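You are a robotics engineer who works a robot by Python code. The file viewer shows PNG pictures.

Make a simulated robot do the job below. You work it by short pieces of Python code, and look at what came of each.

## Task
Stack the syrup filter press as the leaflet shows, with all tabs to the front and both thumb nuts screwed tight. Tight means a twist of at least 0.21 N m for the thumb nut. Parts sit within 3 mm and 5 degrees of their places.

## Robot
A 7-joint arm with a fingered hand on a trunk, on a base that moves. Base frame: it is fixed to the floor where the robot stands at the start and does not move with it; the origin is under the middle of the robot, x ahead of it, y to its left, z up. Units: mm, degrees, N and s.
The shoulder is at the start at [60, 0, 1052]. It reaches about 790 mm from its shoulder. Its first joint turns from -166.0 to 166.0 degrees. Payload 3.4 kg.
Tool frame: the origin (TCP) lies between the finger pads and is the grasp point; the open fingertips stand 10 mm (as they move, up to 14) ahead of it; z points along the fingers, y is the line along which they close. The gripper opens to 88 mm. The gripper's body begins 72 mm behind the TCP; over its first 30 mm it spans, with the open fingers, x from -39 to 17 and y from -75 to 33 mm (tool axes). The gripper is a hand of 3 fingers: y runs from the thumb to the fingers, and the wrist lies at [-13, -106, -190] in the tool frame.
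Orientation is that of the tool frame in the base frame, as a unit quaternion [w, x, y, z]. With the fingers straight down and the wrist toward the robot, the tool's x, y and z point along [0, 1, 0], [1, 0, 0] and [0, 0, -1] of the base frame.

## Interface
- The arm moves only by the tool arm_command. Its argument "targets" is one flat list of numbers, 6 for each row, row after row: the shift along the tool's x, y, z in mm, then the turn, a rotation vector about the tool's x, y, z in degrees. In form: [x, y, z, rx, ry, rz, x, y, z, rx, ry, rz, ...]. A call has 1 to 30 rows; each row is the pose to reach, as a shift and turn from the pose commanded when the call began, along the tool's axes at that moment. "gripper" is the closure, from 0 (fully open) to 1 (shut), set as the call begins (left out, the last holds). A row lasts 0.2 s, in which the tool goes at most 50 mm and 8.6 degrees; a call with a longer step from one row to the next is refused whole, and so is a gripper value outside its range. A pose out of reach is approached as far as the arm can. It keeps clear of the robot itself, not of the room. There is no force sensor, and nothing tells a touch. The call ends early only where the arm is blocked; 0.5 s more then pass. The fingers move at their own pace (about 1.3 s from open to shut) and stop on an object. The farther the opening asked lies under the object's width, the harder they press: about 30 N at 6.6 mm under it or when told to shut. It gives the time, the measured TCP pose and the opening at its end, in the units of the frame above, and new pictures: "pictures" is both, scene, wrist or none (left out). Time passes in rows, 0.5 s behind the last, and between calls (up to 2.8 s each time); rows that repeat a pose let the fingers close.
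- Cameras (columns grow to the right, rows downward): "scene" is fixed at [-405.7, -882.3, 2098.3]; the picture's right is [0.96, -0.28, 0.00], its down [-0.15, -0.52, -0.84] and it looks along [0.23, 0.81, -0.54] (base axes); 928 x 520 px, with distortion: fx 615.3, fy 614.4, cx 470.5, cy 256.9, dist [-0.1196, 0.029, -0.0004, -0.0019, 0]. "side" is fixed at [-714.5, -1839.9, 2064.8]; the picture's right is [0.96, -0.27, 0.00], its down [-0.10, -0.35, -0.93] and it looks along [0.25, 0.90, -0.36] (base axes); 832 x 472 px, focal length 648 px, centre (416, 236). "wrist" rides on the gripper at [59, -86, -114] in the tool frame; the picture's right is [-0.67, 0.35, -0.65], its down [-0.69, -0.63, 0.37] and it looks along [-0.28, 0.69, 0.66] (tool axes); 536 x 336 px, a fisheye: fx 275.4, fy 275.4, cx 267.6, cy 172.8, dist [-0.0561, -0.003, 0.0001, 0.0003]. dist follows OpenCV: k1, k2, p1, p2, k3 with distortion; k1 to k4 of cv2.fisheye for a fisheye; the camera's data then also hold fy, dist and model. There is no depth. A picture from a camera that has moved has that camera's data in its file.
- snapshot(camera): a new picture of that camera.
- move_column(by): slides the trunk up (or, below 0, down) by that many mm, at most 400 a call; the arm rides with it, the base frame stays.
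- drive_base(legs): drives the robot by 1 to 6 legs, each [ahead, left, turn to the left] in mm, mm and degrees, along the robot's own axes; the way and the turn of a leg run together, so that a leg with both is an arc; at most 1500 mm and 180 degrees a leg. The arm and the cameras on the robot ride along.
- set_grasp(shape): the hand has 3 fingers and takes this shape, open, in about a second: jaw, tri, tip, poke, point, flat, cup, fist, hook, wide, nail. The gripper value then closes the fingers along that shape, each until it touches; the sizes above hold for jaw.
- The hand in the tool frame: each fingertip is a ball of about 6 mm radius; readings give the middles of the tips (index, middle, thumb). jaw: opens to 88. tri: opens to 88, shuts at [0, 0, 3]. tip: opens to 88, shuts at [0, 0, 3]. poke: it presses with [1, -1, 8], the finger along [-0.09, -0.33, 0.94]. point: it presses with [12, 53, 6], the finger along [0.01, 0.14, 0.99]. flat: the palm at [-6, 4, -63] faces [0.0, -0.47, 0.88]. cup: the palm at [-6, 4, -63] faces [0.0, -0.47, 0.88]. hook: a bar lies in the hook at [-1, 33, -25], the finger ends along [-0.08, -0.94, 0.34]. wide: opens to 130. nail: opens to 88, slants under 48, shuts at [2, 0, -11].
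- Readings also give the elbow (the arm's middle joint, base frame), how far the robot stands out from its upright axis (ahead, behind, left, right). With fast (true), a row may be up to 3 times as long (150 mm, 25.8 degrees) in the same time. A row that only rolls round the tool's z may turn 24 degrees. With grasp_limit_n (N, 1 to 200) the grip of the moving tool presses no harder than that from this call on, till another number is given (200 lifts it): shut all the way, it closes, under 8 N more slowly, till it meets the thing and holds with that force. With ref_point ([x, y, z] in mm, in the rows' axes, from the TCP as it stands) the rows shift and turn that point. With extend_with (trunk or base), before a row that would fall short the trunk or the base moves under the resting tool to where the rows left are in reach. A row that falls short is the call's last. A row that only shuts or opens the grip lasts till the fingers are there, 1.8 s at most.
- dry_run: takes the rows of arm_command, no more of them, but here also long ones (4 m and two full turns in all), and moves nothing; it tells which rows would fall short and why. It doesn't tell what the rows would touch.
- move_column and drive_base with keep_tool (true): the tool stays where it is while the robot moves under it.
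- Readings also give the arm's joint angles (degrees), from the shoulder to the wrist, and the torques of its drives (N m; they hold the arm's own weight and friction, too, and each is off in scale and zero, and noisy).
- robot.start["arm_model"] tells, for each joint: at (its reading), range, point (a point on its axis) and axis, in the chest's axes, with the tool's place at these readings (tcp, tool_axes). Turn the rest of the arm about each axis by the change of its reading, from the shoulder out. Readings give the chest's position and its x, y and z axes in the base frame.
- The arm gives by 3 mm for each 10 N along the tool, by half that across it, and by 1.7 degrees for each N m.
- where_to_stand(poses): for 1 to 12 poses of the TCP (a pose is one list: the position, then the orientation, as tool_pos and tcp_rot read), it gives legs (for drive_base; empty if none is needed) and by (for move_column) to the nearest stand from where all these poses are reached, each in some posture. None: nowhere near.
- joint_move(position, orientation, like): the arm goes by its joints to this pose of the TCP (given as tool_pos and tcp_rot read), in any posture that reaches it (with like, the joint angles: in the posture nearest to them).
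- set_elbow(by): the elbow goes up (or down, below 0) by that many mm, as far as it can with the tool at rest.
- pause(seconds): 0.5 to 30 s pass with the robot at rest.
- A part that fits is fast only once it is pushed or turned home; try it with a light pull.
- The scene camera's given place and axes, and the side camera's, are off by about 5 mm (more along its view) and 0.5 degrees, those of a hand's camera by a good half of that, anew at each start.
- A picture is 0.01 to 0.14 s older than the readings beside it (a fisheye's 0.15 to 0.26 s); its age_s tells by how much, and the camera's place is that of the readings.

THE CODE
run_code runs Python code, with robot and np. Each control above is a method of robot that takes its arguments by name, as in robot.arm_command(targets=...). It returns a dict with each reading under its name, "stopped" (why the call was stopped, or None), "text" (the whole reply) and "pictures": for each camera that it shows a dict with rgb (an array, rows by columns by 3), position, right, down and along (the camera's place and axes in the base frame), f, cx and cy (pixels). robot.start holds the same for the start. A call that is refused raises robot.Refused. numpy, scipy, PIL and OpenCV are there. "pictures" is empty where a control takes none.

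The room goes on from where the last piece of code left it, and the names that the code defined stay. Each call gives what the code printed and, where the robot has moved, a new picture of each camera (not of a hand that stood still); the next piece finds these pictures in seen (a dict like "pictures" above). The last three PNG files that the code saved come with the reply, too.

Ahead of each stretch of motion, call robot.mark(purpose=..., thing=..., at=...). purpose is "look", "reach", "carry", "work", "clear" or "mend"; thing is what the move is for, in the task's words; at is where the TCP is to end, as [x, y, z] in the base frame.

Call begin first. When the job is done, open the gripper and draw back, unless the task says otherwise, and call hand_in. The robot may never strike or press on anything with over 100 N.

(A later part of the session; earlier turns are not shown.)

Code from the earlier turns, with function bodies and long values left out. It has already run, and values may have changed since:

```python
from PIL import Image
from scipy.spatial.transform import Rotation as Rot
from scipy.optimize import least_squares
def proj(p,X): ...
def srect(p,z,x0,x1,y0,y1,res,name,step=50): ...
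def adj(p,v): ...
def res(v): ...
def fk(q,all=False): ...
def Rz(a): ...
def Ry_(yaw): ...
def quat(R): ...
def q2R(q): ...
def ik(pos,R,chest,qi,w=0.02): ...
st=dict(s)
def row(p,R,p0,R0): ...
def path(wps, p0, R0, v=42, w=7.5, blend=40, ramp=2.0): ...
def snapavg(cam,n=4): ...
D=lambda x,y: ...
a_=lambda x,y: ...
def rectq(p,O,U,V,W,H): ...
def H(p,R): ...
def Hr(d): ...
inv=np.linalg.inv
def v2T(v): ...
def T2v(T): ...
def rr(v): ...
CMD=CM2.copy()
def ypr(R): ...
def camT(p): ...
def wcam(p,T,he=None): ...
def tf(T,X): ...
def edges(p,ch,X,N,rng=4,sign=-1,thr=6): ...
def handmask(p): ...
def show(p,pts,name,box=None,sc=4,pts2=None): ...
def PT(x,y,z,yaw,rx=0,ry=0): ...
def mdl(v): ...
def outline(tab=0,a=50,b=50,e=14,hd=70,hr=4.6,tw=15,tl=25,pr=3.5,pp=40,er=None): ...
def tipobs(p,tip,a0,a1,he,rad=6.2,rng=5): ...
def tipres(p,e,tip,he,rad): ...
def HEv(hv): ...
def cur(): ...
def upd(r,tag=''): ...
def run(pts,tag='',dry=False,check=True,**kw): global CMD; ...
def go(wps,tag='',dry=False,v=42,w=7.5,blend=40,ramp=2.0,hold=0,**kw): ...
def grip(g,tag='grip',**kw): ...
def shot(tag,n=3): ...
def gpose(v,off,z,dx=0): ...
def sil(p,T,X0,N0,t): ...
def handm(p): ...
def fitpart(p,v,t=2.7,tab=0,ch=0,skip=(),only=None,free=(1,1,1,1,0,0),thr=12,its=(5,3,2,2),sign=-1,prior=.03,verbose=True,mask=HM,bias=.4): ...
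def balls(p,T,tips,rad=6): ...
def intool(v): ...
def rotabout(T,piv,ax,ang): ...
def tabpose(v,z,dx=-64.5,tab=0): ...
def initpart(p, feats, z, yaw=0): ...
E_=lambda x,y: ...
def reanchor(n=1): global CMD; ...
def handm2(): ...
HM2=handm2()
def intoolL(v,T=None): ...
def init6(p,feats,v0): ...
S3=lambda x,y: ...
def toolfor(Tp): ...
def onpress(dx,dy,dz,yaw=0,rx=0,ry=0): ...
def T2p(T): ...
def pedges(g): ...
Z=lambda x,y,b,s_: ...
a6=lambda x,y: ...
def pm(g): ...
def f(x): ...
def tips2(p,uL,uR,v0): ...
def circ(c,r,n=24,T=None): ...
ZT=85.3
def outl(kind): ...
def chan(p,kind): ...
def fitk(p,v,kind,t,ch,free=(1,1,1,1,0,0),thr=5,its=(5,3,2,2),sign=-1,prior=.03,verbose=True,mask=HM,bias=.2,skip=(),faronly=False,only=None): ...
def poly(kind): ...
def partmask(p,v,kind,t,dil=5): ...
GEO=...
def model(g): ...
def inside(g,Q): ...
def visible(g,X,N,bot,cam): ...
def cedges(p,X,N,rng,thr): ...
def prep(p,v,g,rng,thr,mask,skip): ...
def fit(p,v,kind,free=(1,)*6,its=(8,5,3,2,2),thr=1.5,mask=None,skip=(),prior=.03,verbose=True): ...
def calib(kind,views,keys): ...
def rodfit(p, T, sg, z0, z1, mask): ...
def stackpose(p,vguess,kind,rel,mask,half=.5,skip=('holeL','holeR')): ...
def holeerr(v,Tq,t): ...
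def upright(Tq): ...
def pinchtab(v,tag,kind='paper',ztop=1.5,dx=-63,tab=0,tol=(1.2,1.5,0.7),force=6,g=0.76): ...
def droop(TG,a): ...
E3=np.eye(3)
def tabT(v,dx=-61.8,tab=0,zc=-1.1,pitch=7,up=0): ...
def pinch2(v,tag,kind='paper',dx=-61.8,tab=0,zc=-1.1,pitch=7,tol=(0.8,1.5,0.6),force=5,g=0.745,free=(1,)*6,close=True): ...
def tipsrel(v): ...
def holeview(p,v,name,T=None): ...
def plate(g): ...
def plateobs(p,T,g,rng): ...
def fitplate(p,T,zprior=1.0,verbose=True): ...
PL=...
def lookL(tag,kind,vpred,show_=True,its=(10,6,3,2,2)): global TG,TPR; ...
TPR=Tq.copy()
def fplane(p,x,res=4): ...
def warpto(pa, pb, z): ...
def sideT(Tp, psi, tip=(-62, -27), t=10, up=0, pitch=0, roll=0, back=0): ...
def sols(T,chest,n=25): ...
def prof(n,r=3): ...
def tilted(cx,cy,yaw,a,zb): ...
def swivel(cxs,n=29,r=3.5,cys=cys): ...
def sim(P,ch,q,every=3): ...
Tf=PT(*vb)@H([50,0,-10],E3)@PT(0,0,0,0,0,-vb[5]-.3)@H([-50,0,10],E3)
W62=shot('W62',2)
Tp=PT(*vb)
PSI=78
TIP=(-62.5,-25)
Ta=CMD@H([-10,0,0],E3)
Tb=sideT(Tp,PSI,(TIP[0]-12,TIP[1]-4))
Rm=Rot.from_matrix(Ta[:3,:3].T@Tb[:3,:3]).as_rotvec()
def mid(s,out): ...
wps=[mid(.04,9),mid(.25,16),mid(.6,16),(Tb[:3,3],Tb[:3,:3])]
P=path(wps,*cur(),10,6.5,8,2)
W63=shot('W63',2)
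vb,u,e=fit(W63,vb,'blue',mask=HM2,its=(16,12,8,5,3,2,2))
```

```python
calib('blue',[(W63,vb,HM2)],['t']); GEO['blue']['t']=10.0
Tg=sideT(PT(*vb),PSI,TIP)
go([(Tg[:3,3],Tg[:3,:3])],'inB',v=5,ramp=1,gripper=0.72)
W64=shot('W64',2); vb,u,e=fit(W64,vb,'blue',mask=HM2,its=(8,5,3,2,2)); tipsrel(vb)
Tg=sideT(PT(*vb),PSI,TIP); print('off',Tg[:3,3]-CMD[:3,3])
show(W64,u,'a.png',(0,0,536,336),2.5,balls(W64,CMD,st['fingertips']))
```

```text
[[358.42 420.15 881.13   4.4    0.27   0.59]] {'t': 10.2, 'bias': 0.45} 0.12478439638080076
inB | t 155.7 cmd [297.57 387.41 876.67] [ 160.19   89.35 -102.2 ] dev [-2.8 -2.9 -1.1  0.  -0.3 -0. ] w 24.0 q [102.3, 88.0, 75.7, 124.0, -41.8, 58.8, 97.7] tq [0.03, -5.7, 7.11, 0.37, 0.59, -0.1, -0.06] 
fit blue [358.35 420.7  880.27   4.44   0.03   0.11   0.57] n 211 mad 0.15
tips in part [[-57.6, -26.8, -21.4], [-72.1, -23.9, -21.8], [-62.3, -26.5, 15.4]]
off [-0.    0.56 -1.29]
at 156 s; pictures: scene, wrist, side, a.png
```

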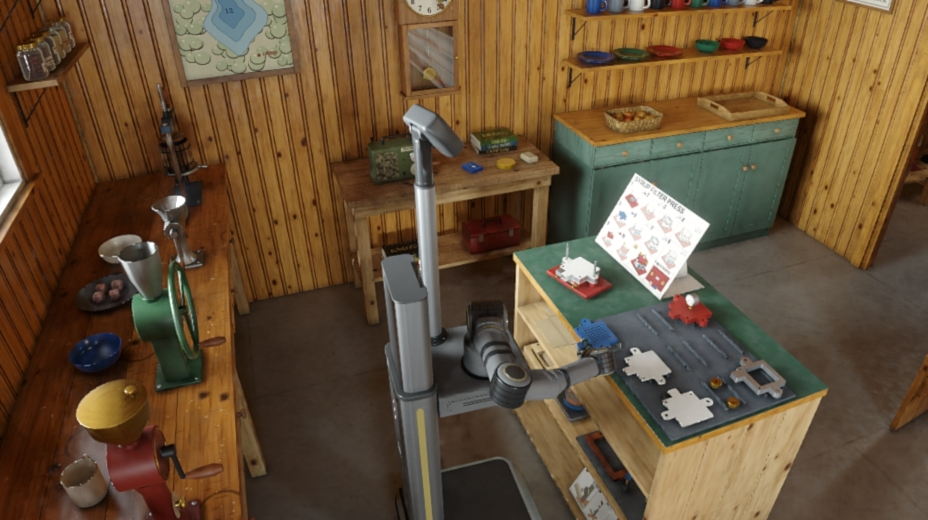

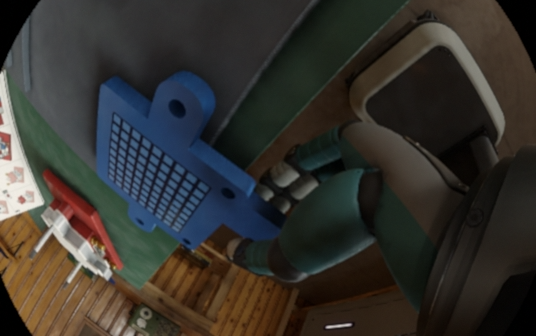

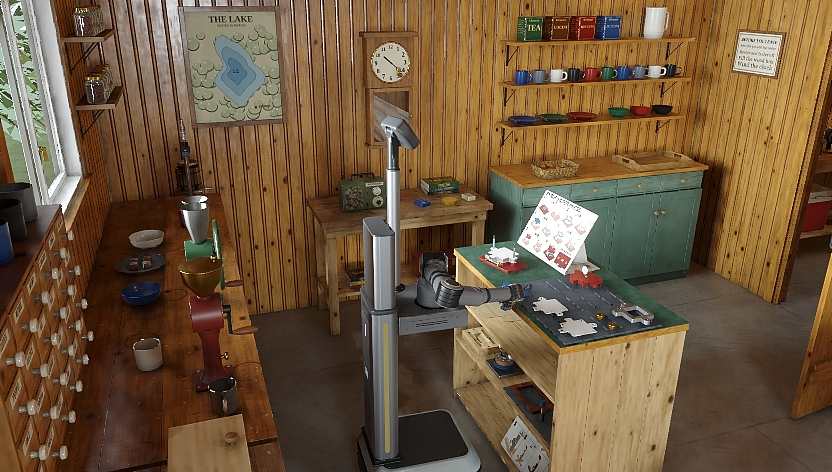

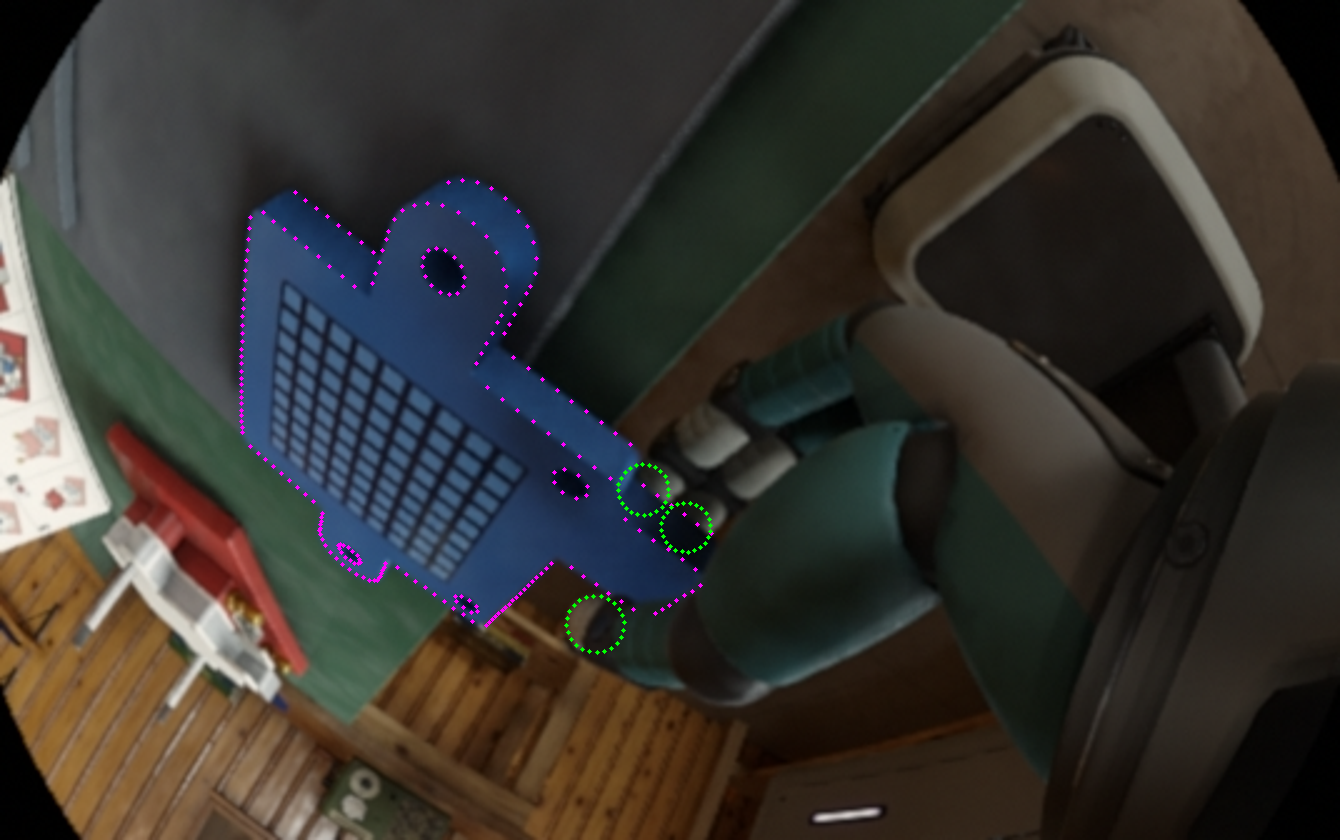

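```python
grip(1.0,grasp_limit_n=25)
W65=shot('W65',2); vb,u,e=fit(W65,vb,'blue',mask=HM2,its=(12,8,5,3,2,2)); tipsrel(vb)
TG=inv(CMD)@PT(*vb)
show(W65,u,'b.png',(0,0,536,336),2.5,balls(W65,CMD,st['fingertips']))
tp=tf(inv(PT(*vb))@CMD,st['fingertips'])
if abs(vb[4])<8 and abs(vb[5])<8 and np.all(tp[:,1]>-37) and np.all(tp[:,1]<-16):
    robot.mark(purpose='carry',thing='blue plate',at=[float(x) for x in CMD[:3,3]+[0,0,22]])
    go([(CMD[:3,3]+[0,0,22],CMD[:3,:3])],'liftB',v=5,ramp=1)
    W66=shot('W66',2); best=None
    for a in (0,5,10):
        v0=T2p(CMD@droop(TG,a)); v_,u_,e_=fit(W66,v0,'blue',mask=HM2,its=(14,10,6,3,2,2))
        if best is None or len(e_)>len(best[2]): best=(v_,u_,e_)
    vb,u,e=best; tipsrel(vb); print(st['fingertips'])
    show(W66,u,'a.png',(0,0,536,336),2.5,balls(W66,CMD,st['fingertips']))
```

```text
grip | t 157.2 cmd [297.57 387.41 876.67] [ 160.19   89.35 -102.2 ] dev [-2.7 -2.8 -1.3  0.  -0.3 -0. ] w 7.8 q [102.3, 88.0, 75.7, 124.0, -41.8, 58.7, 97.7] tq [0.22, -5.77, 7.49, 0.63, 0.79, -0.17, -0.05] 
[[4.1, 7.8, 3.1], [-8.7, 8.5, 2.8], [-0.6, -8.1, 1.8]]
fit blue [358.03 420.36 881.1    4.8    0.07   0.99   0.59] n 208 mad 0.15
tips in part [[-58.2, -25.6, -13.2], [-70.8, -23.2, -14.0], [-63.2, -25.9, 2.6]]
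liftB | t 158.9 cmd [297.57 387.41 898.67] [ 160.19   89.35 -102.2 ] dev [-1.2 -0.9 -2.2  0.2 -0.4 -0.1] w 5.2 q [102.5, 86.2, 78.8, 124.7, -39.2, 59.7, 99.1] tq [-0.25, -4.93, 7.32, -0.02, 1.03, -0.21, -0.13] 
fit blue [358.52 423.87 893.35   4.12  -2.89   6.25   0.18] n 122 mad 0.41
fit blue [359.07 419.93 891.26   4.5    0.02  11.72   0.45] n 205 mad 0.15
fit blue [359.08 419.93 891.26   4.5    0.02  11.72   0.45] n 205 mad 0.15
tips in part [[-58.0, -25.1, -14.0], [-71.4, -22.7, -14.4], [-63.3, -25.6, 3.2]]
[[3.7, 9.3, 3.3], [-9.7, 7.1, 2.9], [2.0, -8.6, 2.5]]
at 159 s; pictures: scene, wrist, side, b.png, a.png
```

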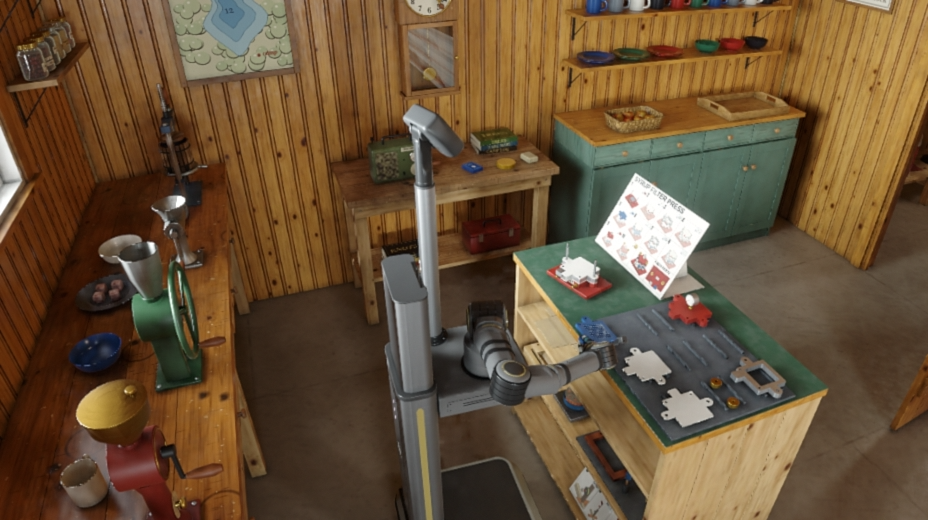

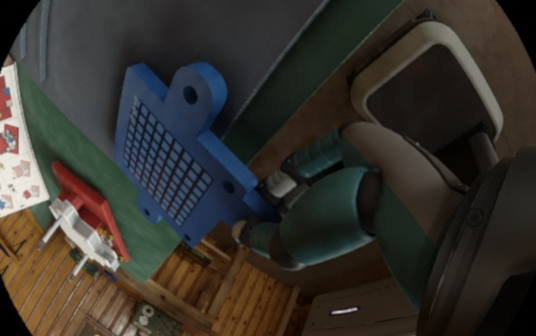

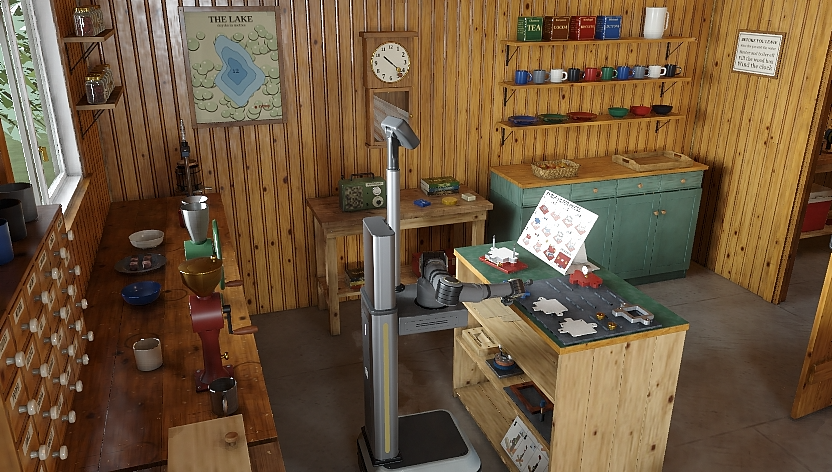

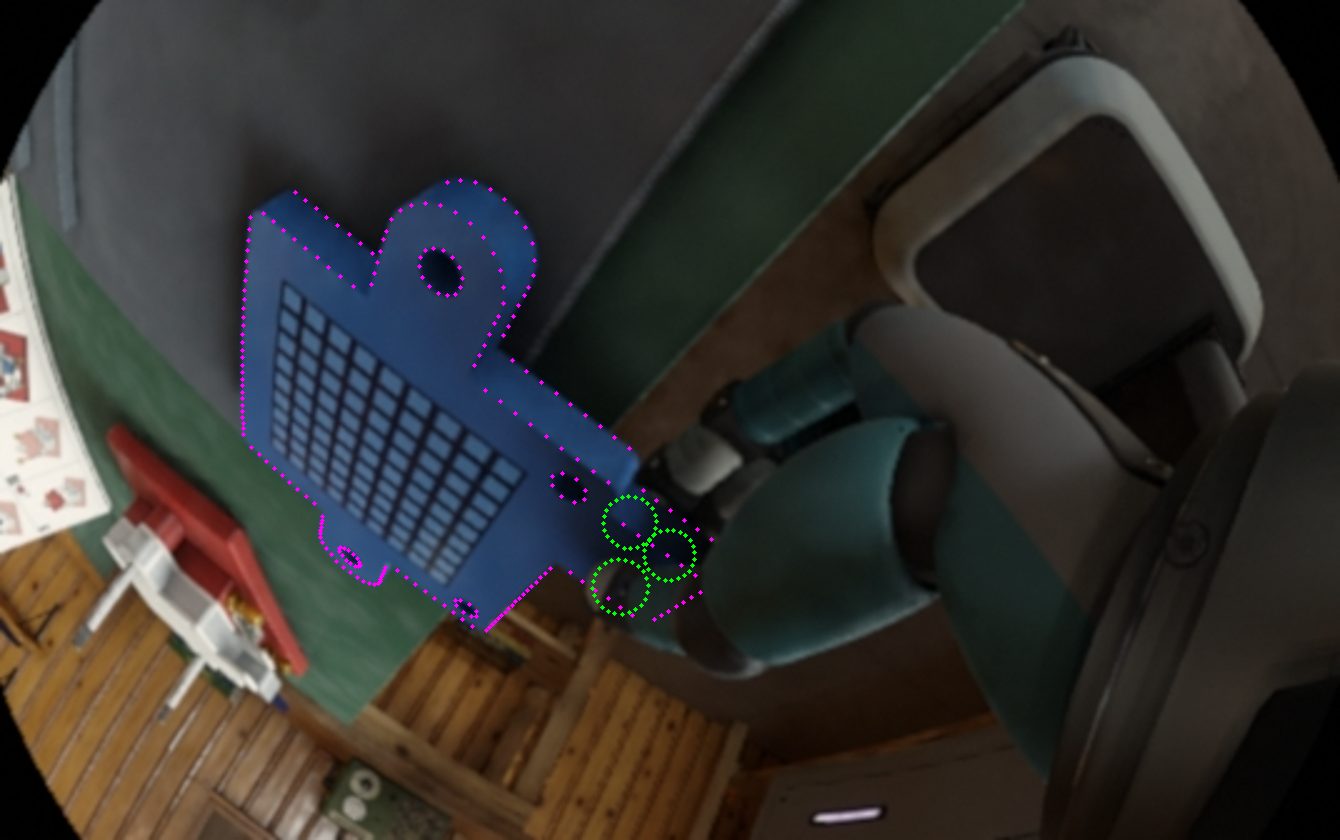

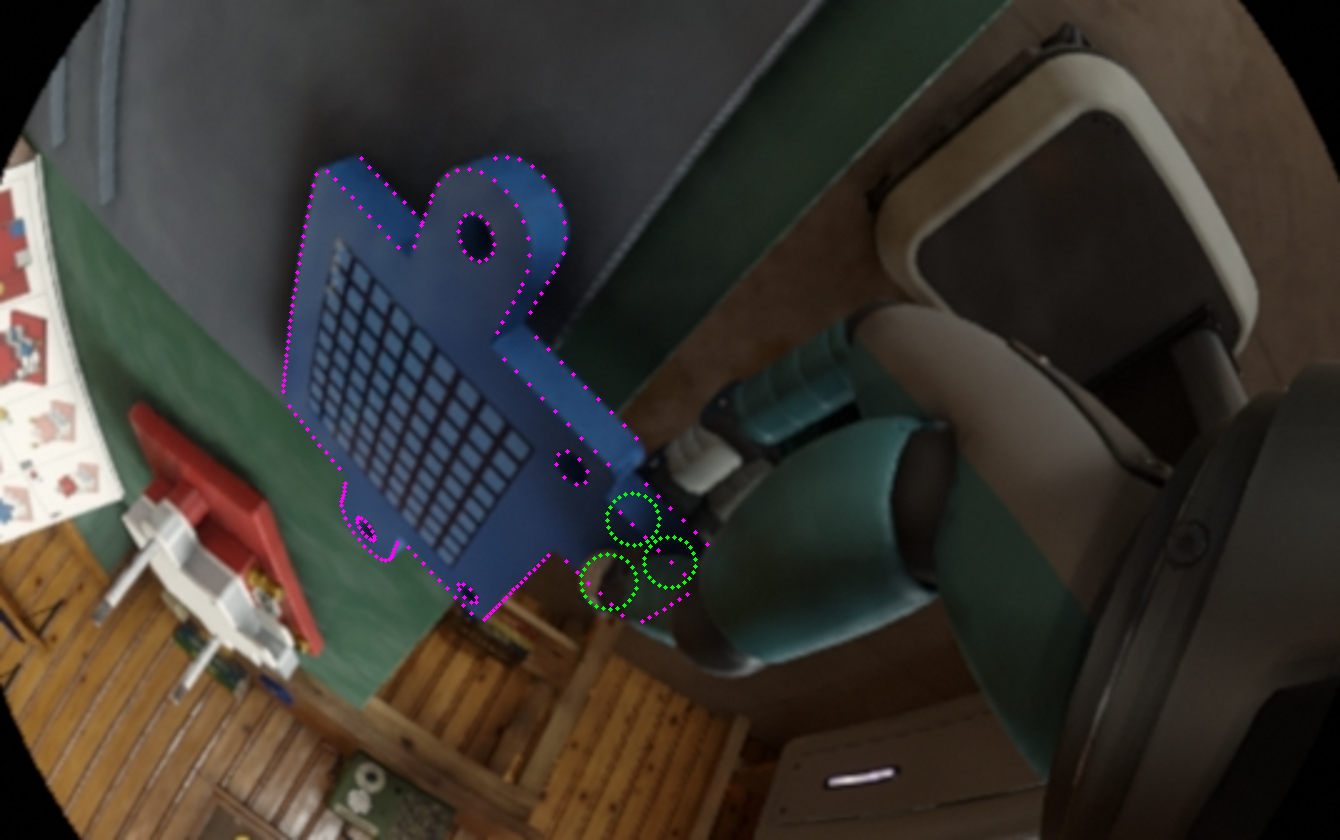

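```python
def lookB(tag,TGp,As=(0,4,8,-4)):
    W=shot(tag,2); best=None
    for a in As:
        v0=T2p(CMD@droop(TGp,a)); v_,u_,e_=fit(W,v0,'blue',mask=HM2,its=(12,8,5,3,2,2),verbose=False)
        if best is None or len(e_)>len(best[2]): best=(v_,u_,e_)
    v,u,e=best; print('blue',v,len(e),'rel',np.degrees(Rot.from_matrix((inv(TG0)@inv(CMD)@PT(*v))[:3,:3]).as_rotvec()).round(1),'lowest',tf(PT(*v),[[50,50,-10],[50,-50,-10]])[:,2].round(1)); tipsrel(v); print(st['fingertips'])
    show(W,u,'a.png',(0,0,536,336),2.5,balls(W,CMD,st['fingertips'])); return W,v
TG0=TG.copy(); TG=inv(CMD)@PT(*vb)
Tn=H([0,0,10],E3)@PT(*vb)@H([-62,-25,-5],E3)@PT(0,0,0,0,0,-8)@H([62,25,5],E3)
go([toolfor(Tn)],'rollB',v=4,w=2,ramp=1)
W67,vb=lookB('W67',TG,(0,4,8,12))
```

```text
rollB | t 160.4 cmd [297.63 387.42 908.37] [  6.58  82.59 104.18] dev [-2.2 -0.7 -1.  -0.  -0.2 -0.1] w 4.3 q [106.6, 89.0, 80.4, 127.6, -41.4, 57.4, 94.6] tq [0.17, -4.41, 8.35, 0.79, 1.24, -0.43, -0.21] 
blue [360.86 419.09 904.88   3.6   -0.3    8.56] 195 rel [-0.3 15.6 -1.2] lowest [887.3 887.8]
tips in part [[-57.1, -26.9, -13.9], [-71.6, -22.7, -14.1], [-63.7, -26.6, 2.4]]
[[5.2, 9.4, 1.7], [-9.4, 5.6, 3.1], [3.3, -8.1, 1.8]]
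at 160 s; pictures: scene, wrist, side, a.png
```

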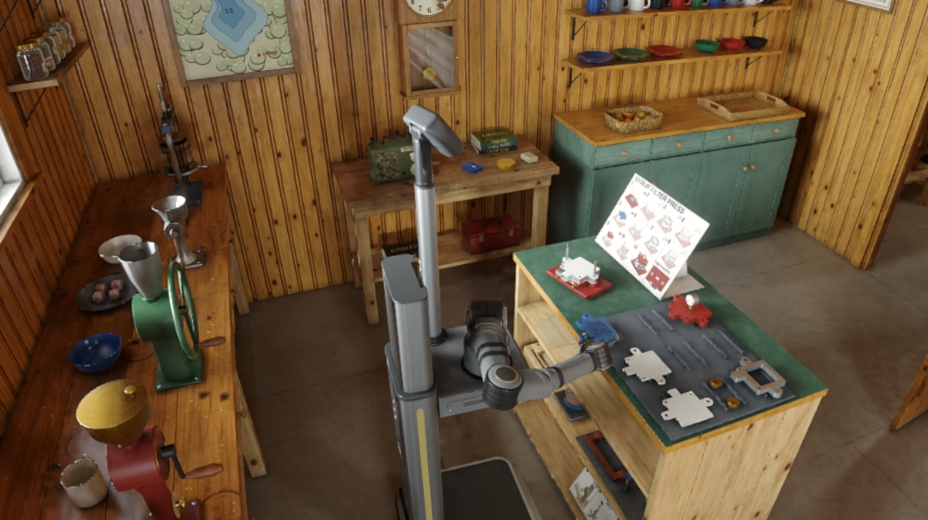

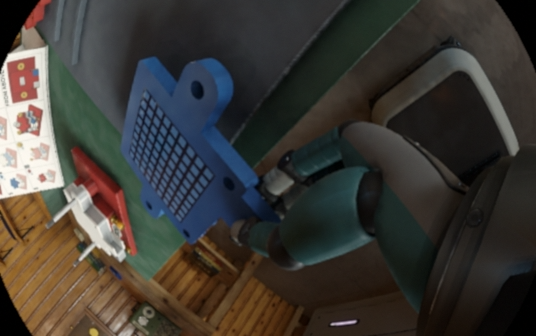

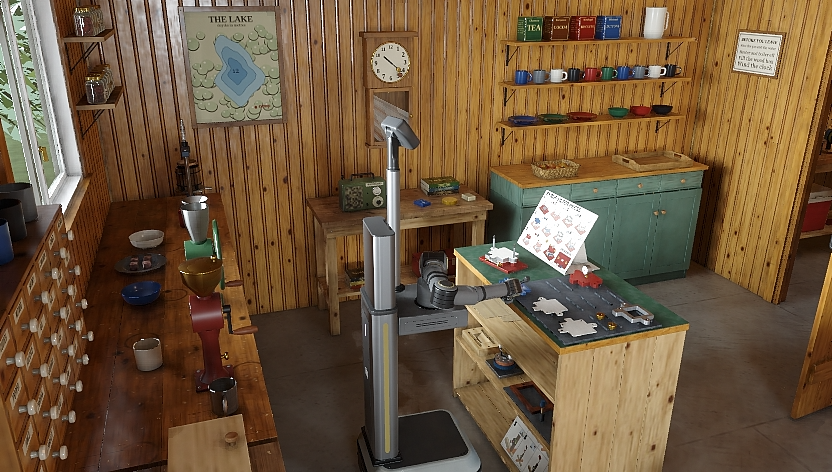

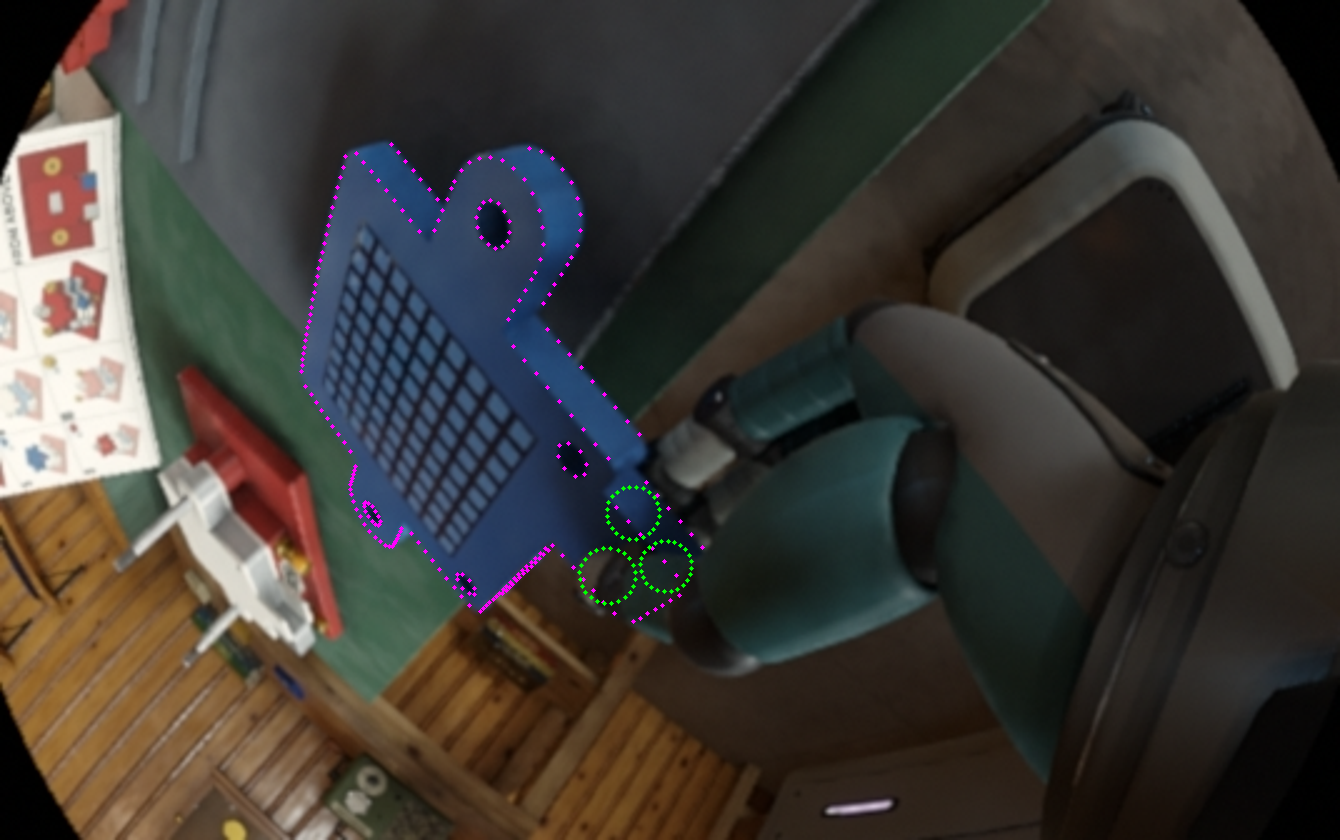

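```python
TG=inv(CMD)@PT(*vb)
Te=onpress(-1,0,ZT+10+14,0,0,-1)
robot.mark(purpose='carry',thing='blue plate',at=[float(x) for x in toolfor(onpress(0,0,32))[0]])
wps=[toolfor(PT(372,440,965,6,0,3)),toolfor(PT(395,535,1012,11,0,0)),toolfor(Te)]
P=path(wps,*cur(),19,3,60,3); print(len(P)); sim(P,np.array(st['chest position']),np.array(st['joint angles']),4)
run(P,'toPress'); print(st['elbow'])
W68,vb=lookB('W68',TG,(0,4,8,-4))
Tq=fitplate(W68,TPR); h=holeerr(vb,Tq,10)
```

```text
22
0 [106.  89.  81. 128. -41.  57.  95.] 0.0 [ -50.  116. 1054.]
4 [102.  88.  89. 128. -38.  56.  98.] 0.0 [ -31.  114. 1062.]
8 [ 90.  85.  94. 128. -37.  50. 104.] 0.0 [  22.  117. 1078.]
12 [ 76.  82.  94. 124. -38.  43. 108.] 0.0 [  86.  135. 1093.]
16 [ 60.  80.  91. 116. -40.  39. 111.] 0.0 [ 148.  172. 1099.]
20 [ 45.  80.  89. 107. -41.  37. 112.] 0.0 [ 193.  217. 1099.]
21 [ 45.  80.  88. 106. -41.  37. 112.] 0.0 [ 195.  220. 1098.]
toPress | t 165.5 cmd [383.27 676.26 995.99] [ 22.57  73.03 103.52] dev [-3.1 -0.6 -0.9  0.1 -0.3 -0.4] w 4.1 q [45.8, 79.6, 88.1, 108.0, -40.8, 35.9, 111.9] tq [0.12, -6.82, 10.02, -1.62, 0.56, -0.83, -0.17] 
[191.3, 217.5, 1100.1]
blue [ 433.69  724.72 1007.93   16.66   -0.58   -6.19] 108 rel [-1.7 10.4 -4.6] lowest [1002.9 1003.9]
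tips in part [[-56.1, -30.6, -13.7], [-70.5, -28.8, -13.3], [-63.1, -30.9, 4.5]]
[[5.2, 9.4, 1.7], [-9.0, 6.4, 1.6], [1.7, -9.7, 1.6]]
plate [438.37 725.94 898.63  19.65] n 21 mad 0.05
hole-tip [[-0.15  0.17 13.37]
 [-7.33  0.37 14.75]] rel [ -4.81   0.43 109.3   -2.99  -0.58  -6.19]
at 165 s; pictures: scene, wrist, side, a.png
```

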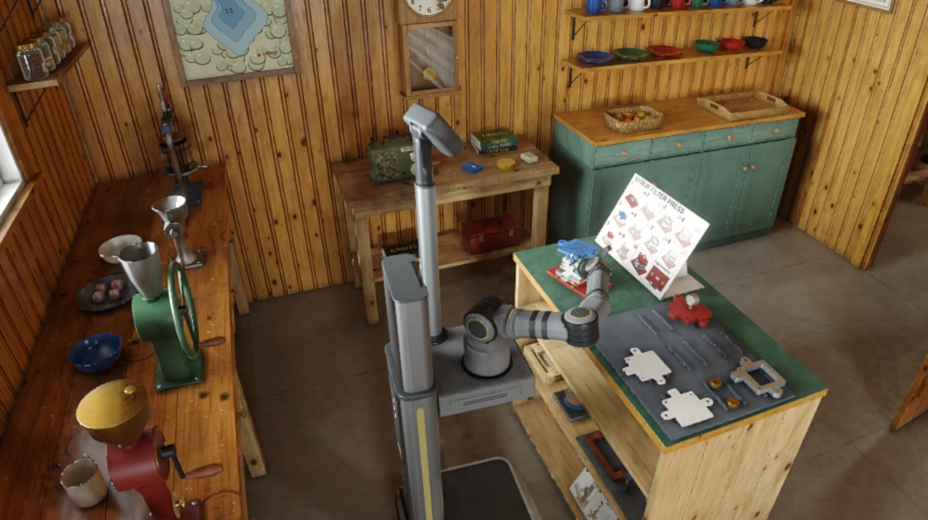

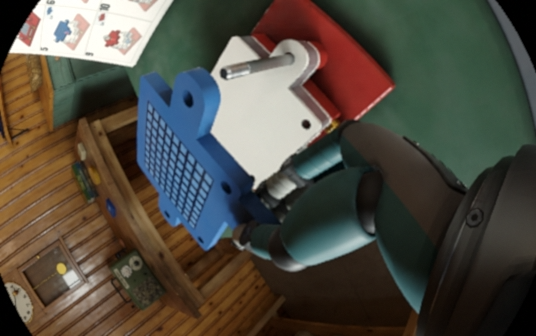

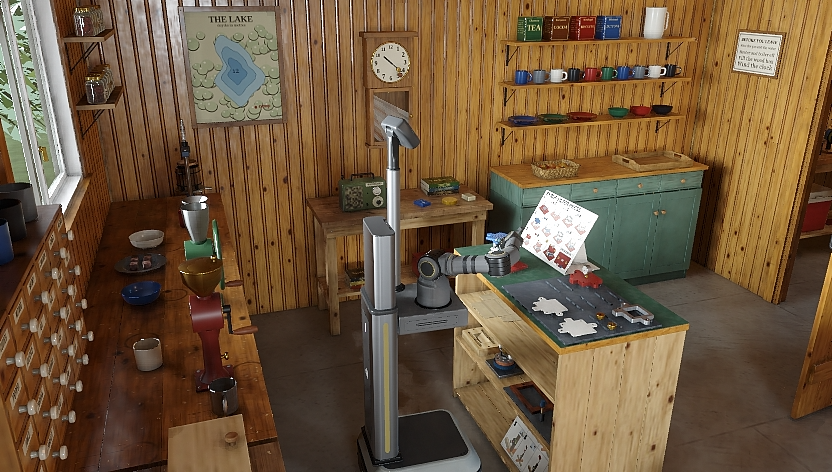

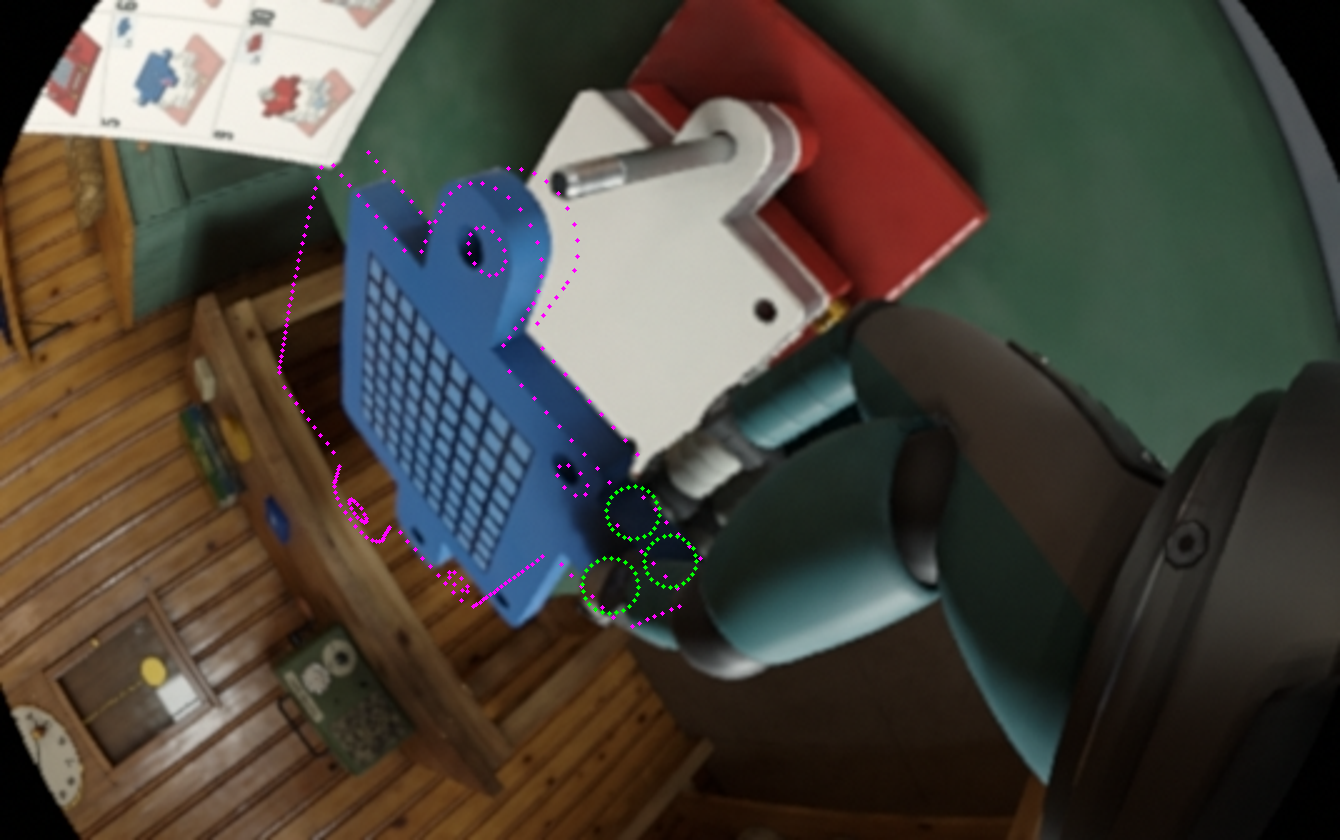

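```python
res=[]
Tp=CMD@TG
for dy in (5,10,15,20,25):
  for a in (0,5):
    T=Tp@H([-62,-26,-5],E3)@PT(0,0,0,dy,0,a)@H([62,26,5],E3)
    v_,u_,e_=fit(W68,T2p(T),'blue',mask=HM2,its=(12,8,5,3,2,2),verbose=False); res.append((len(e_),v_,u_)); print(dy,a,len(e_),v_)
n,vb,u=max(res,key=lambda r:r[0]); tipsrel(vb)
show(W68,u,'a.png',(80,0,400,300),4,balls(W68,CMD,st['fingertips']))
```

```text
5 0 208 [426.67 730.02 997.84  27.03  -5.02   2.5 ]
5 5 124 [ 424.93  712.84 1005.96   23.13   -6.81    2.87]
10 0 208 [426.66 730.03 997.84  27.03  -5.02   2.5 ]
10 5 208 [426.67 730.03 997.84  27.03  -5.02   2.5 ]
15 0 105 [420.61 743.9  995.37  32.6    0.91   0.3 ]
15 5 208 [426.66 730.03 997.84  27.03  -5.02   2.5 ]
20 0 121 [412.92 754.29 997.37  41.94   4.89   3.49]
20 5 93 [ 420.59  733.31 1000.58   39.08   -1.4     3.86]
25 0 98 [ 411.06  742.02 1002.74   44.      2.97    4.04]
25 5 103 [ 411.49  741.86 1002.67   43.8     3.01    4.21]
tips in part [[-54.6, -27.3, -14.1], [-68.4, -22.9, -15.5], [-64.1, -27.4, 2.8]]
at 165 s; pictures: a.png
```

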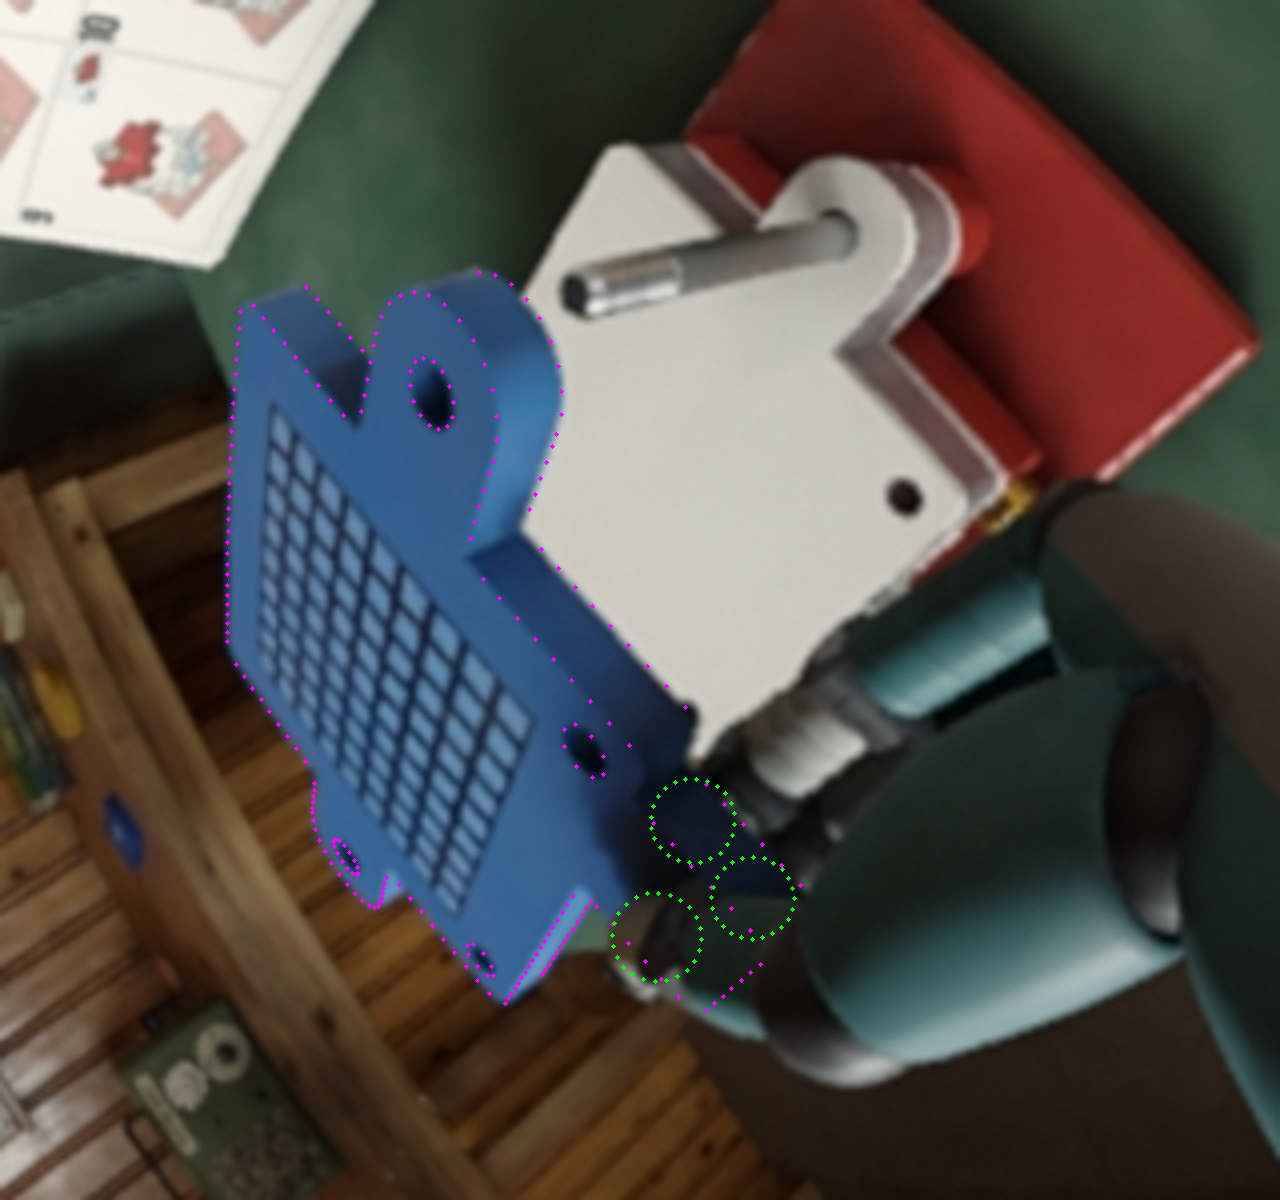

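```python
Image.fromarray(np.where(HM2[...,None],W68['rgb']//3,W68['rgb'])).resize((1072,672)).save('a.png')
```

```text
at 165 s; pictures: a.png
```

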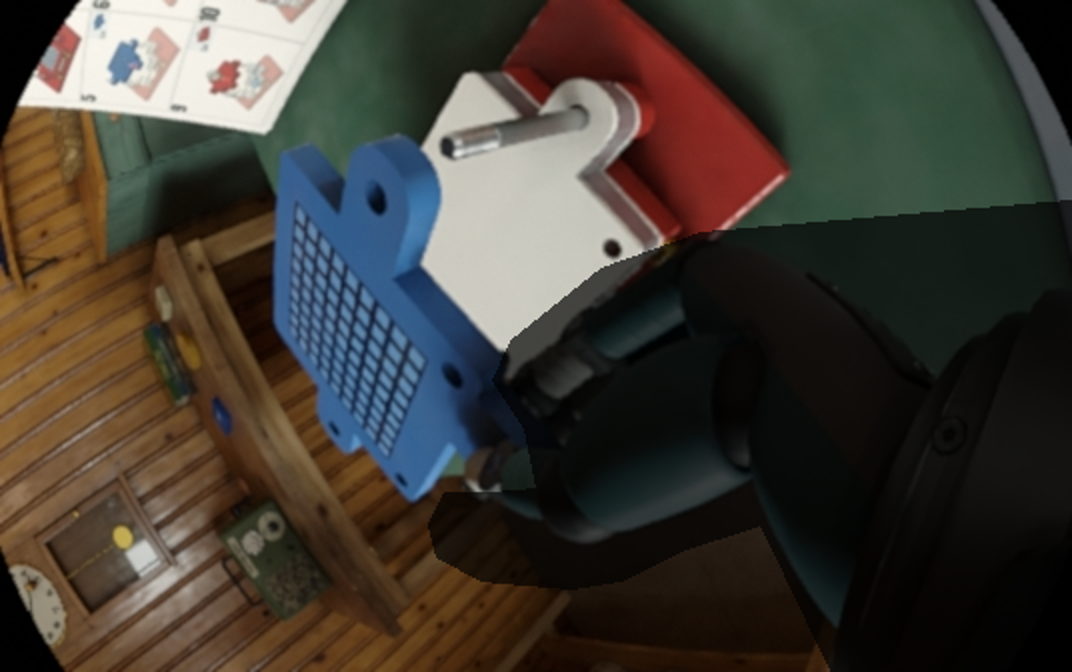

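```python
m=HM2|partmask(W68,vb,'blue',10)
vp=T2p(onpress(0,0,22)); a,u,e=fit(W68,vp,'paper',mask=m,skip=('holeL','holeR'),its=(10,6,4,3,2,2),free=(1,1,1,1,0,0))
b,u2,e2=fit(W68,a,'paper',mask=m,skip=('holeL','holeR'),its=(2,2))
Tq=PT(*a)@H([0,0,-22],E3)
X,N=plate(PL)
pts2=np.r_[proj(W68,circ([0,-68.05,ZT],2.75,12,Tq)),proj(W68,circ([0,-68.05,22],4,12,Tq)),proj(W68,tf(Tq,X)),proj(W68,circ([0,68.05,ZT],2.75,12,Tq))]
show(W68,u,'a.png',(180,0,410,200),6,pts2)
print(rodfit(W68,Tq,-1,30,62,m))
```

```text
fit paper [438.97 722.54 919.87  20.03   0.     0.     0.27] n 62 mad 0.13
fit paper [438.56 721.74 922.15  20.66   1.63   1.2    0.27] n 61 mad 0.15
([nan, np.float64(-2.622462341541899)], array([-0.96,  0.3 ,  0.  ]))
at 165 s; pictures: a.png
```

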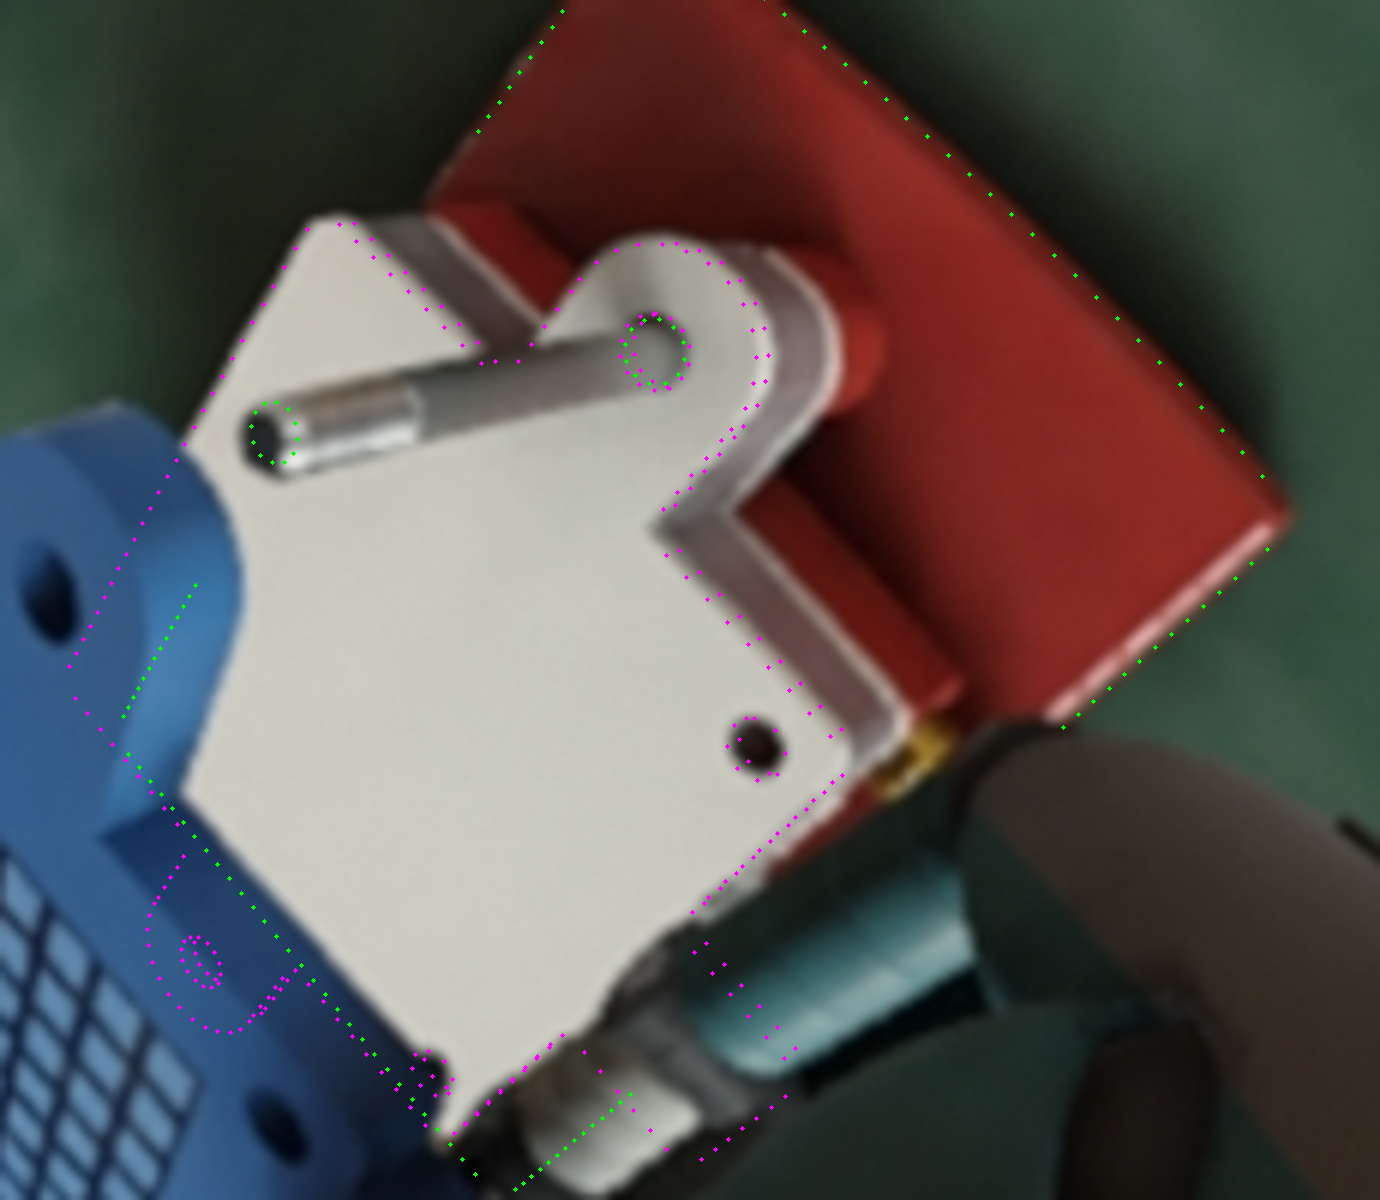

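```python
b=(212,60,256,90)
show(W68,None,'a.png',b,24,proj(W68,circ([0,-68.05,ZT],2.75,12,Tq)))
```

```text
at 165 s; pictures: a.png
```

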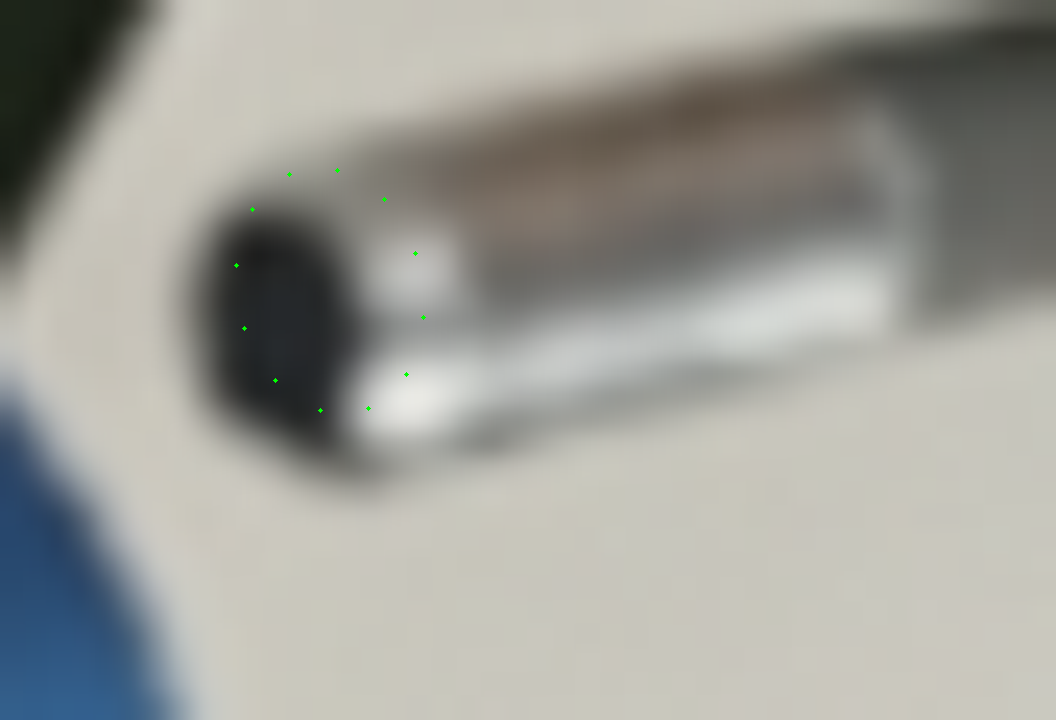

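```python
def pressfit(p,T,kind,h,mask,tips=(),ps=.35,wt=3,verbose=True):
    v=T2p(T); v[4:]=0; g=GEO[kind]; X0=model(g)[0]; Xp,Np=plate(PL); x=np.r_[v,.3,0,0]
    for rng in(4,3,2,2):
        T=PT(*x[:6]); e,n,ok,sg,vis=prep(p,T2p(T@H([0,0,h],E3)),g,rng,1.5,mask,('holeL','holeR'))
        e2,n2,ok2=plateobs(p,T,PL,rng+1); ok2&=~mask[np.clip(e2[:,1].round().astype(int),0,335),np.clip(e2[:,0].round().astype(int),0,535)]
        def f(x):
            T=PT(*x[:6]); r=[(((proj(p,tf(T@H([x[7],x[8],h],E3),X0))-e)*n).sum(1)+x[6]*sg)[ok],((proj(p,tf(T,Xp))-e2)*n2).sum(1)[ok2]]
            for s,uv in tips: r+=[np.repeat(proj(p,tf(T,[0,s*68.05,ZT]))[0]-uv,wt)]
            return np.concatenate(r+[np.repeat(x[4:6]*.2/ps,2),[(x[6]-.3)*2],x[7:]*.5])
        o=least_squares(f,x,loss='soft_l1',f_scale=.3); x=o.x
    if verbose: print('press',x,'n',ok.sum(),ok2.sum(),'mad',np.median(abs(o.fun)).round(2),[np.round(proj(p,tf(PT(*x[:6]),[0,s*68.05,ZT]))[0]-uv,2) for s,uv in tips])
    return PT(*x[:6])
Tq=pressfit(W68,Tq,'paper',22,m,[(-1,np.array([223.1,72.8]))]); h=holeerr(vb,Tq,10)
Tq2=pressfit(W68,Tq,'paper',22,m,[(-1,np.array([223.1,72.8]))],ps=2); h=holeerr(vb,Tq2,10)
pts2=np.r_[proj(W68,circ([0,-68.05,ZT],2.75,12,Tq)),proj(W68,circ([0,-68.05,22],4,12,Tq)),proj(W68,tf(Tq,X)),proj(W68,circ([0,68.05,ZT],2.75,12,Tq))]
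show(W68,proj(W68,tf(Tq@H([0,0,22],E3),model(GEO['paper'])[0][:len(model(GEO['paper'])[0])//2])),'a.png',(140,0,410,250),5,pts2)
print('left tip in plate frame',tf(inv(PT(*vb))@Tq,[0,68.05,ZT]))
```

```text
press [439.11 722.85 898.08  19.95  -0.46   0.1    0.2   -0.35  -0.76] n 62 19 mad 0.13 [array([-0.01, -0.04])]
hole-tip [[-18.2    8.6   -0.87]
 [ -1.27  10.09   9.99]] rel [-9.43 10.19 99.82  7.07 -4.58  2.34]
press [439.14 722.72 898.11  19.95  -0.51   0.09   0.2   -0.37  -0.71] n 62 19 mad 0.1 [array([-0.02, -0.04])]
hole-tip [[-18.17   8.66  -0.82]
 [ -1.22  10.15   9.92]] rel [-9.39 10.24 99.81  7.08 -4.53  2.35]
left tip in plate frame [[16.97 57.21 -9.3 ]]
at 165 s; pictures: a.png
```

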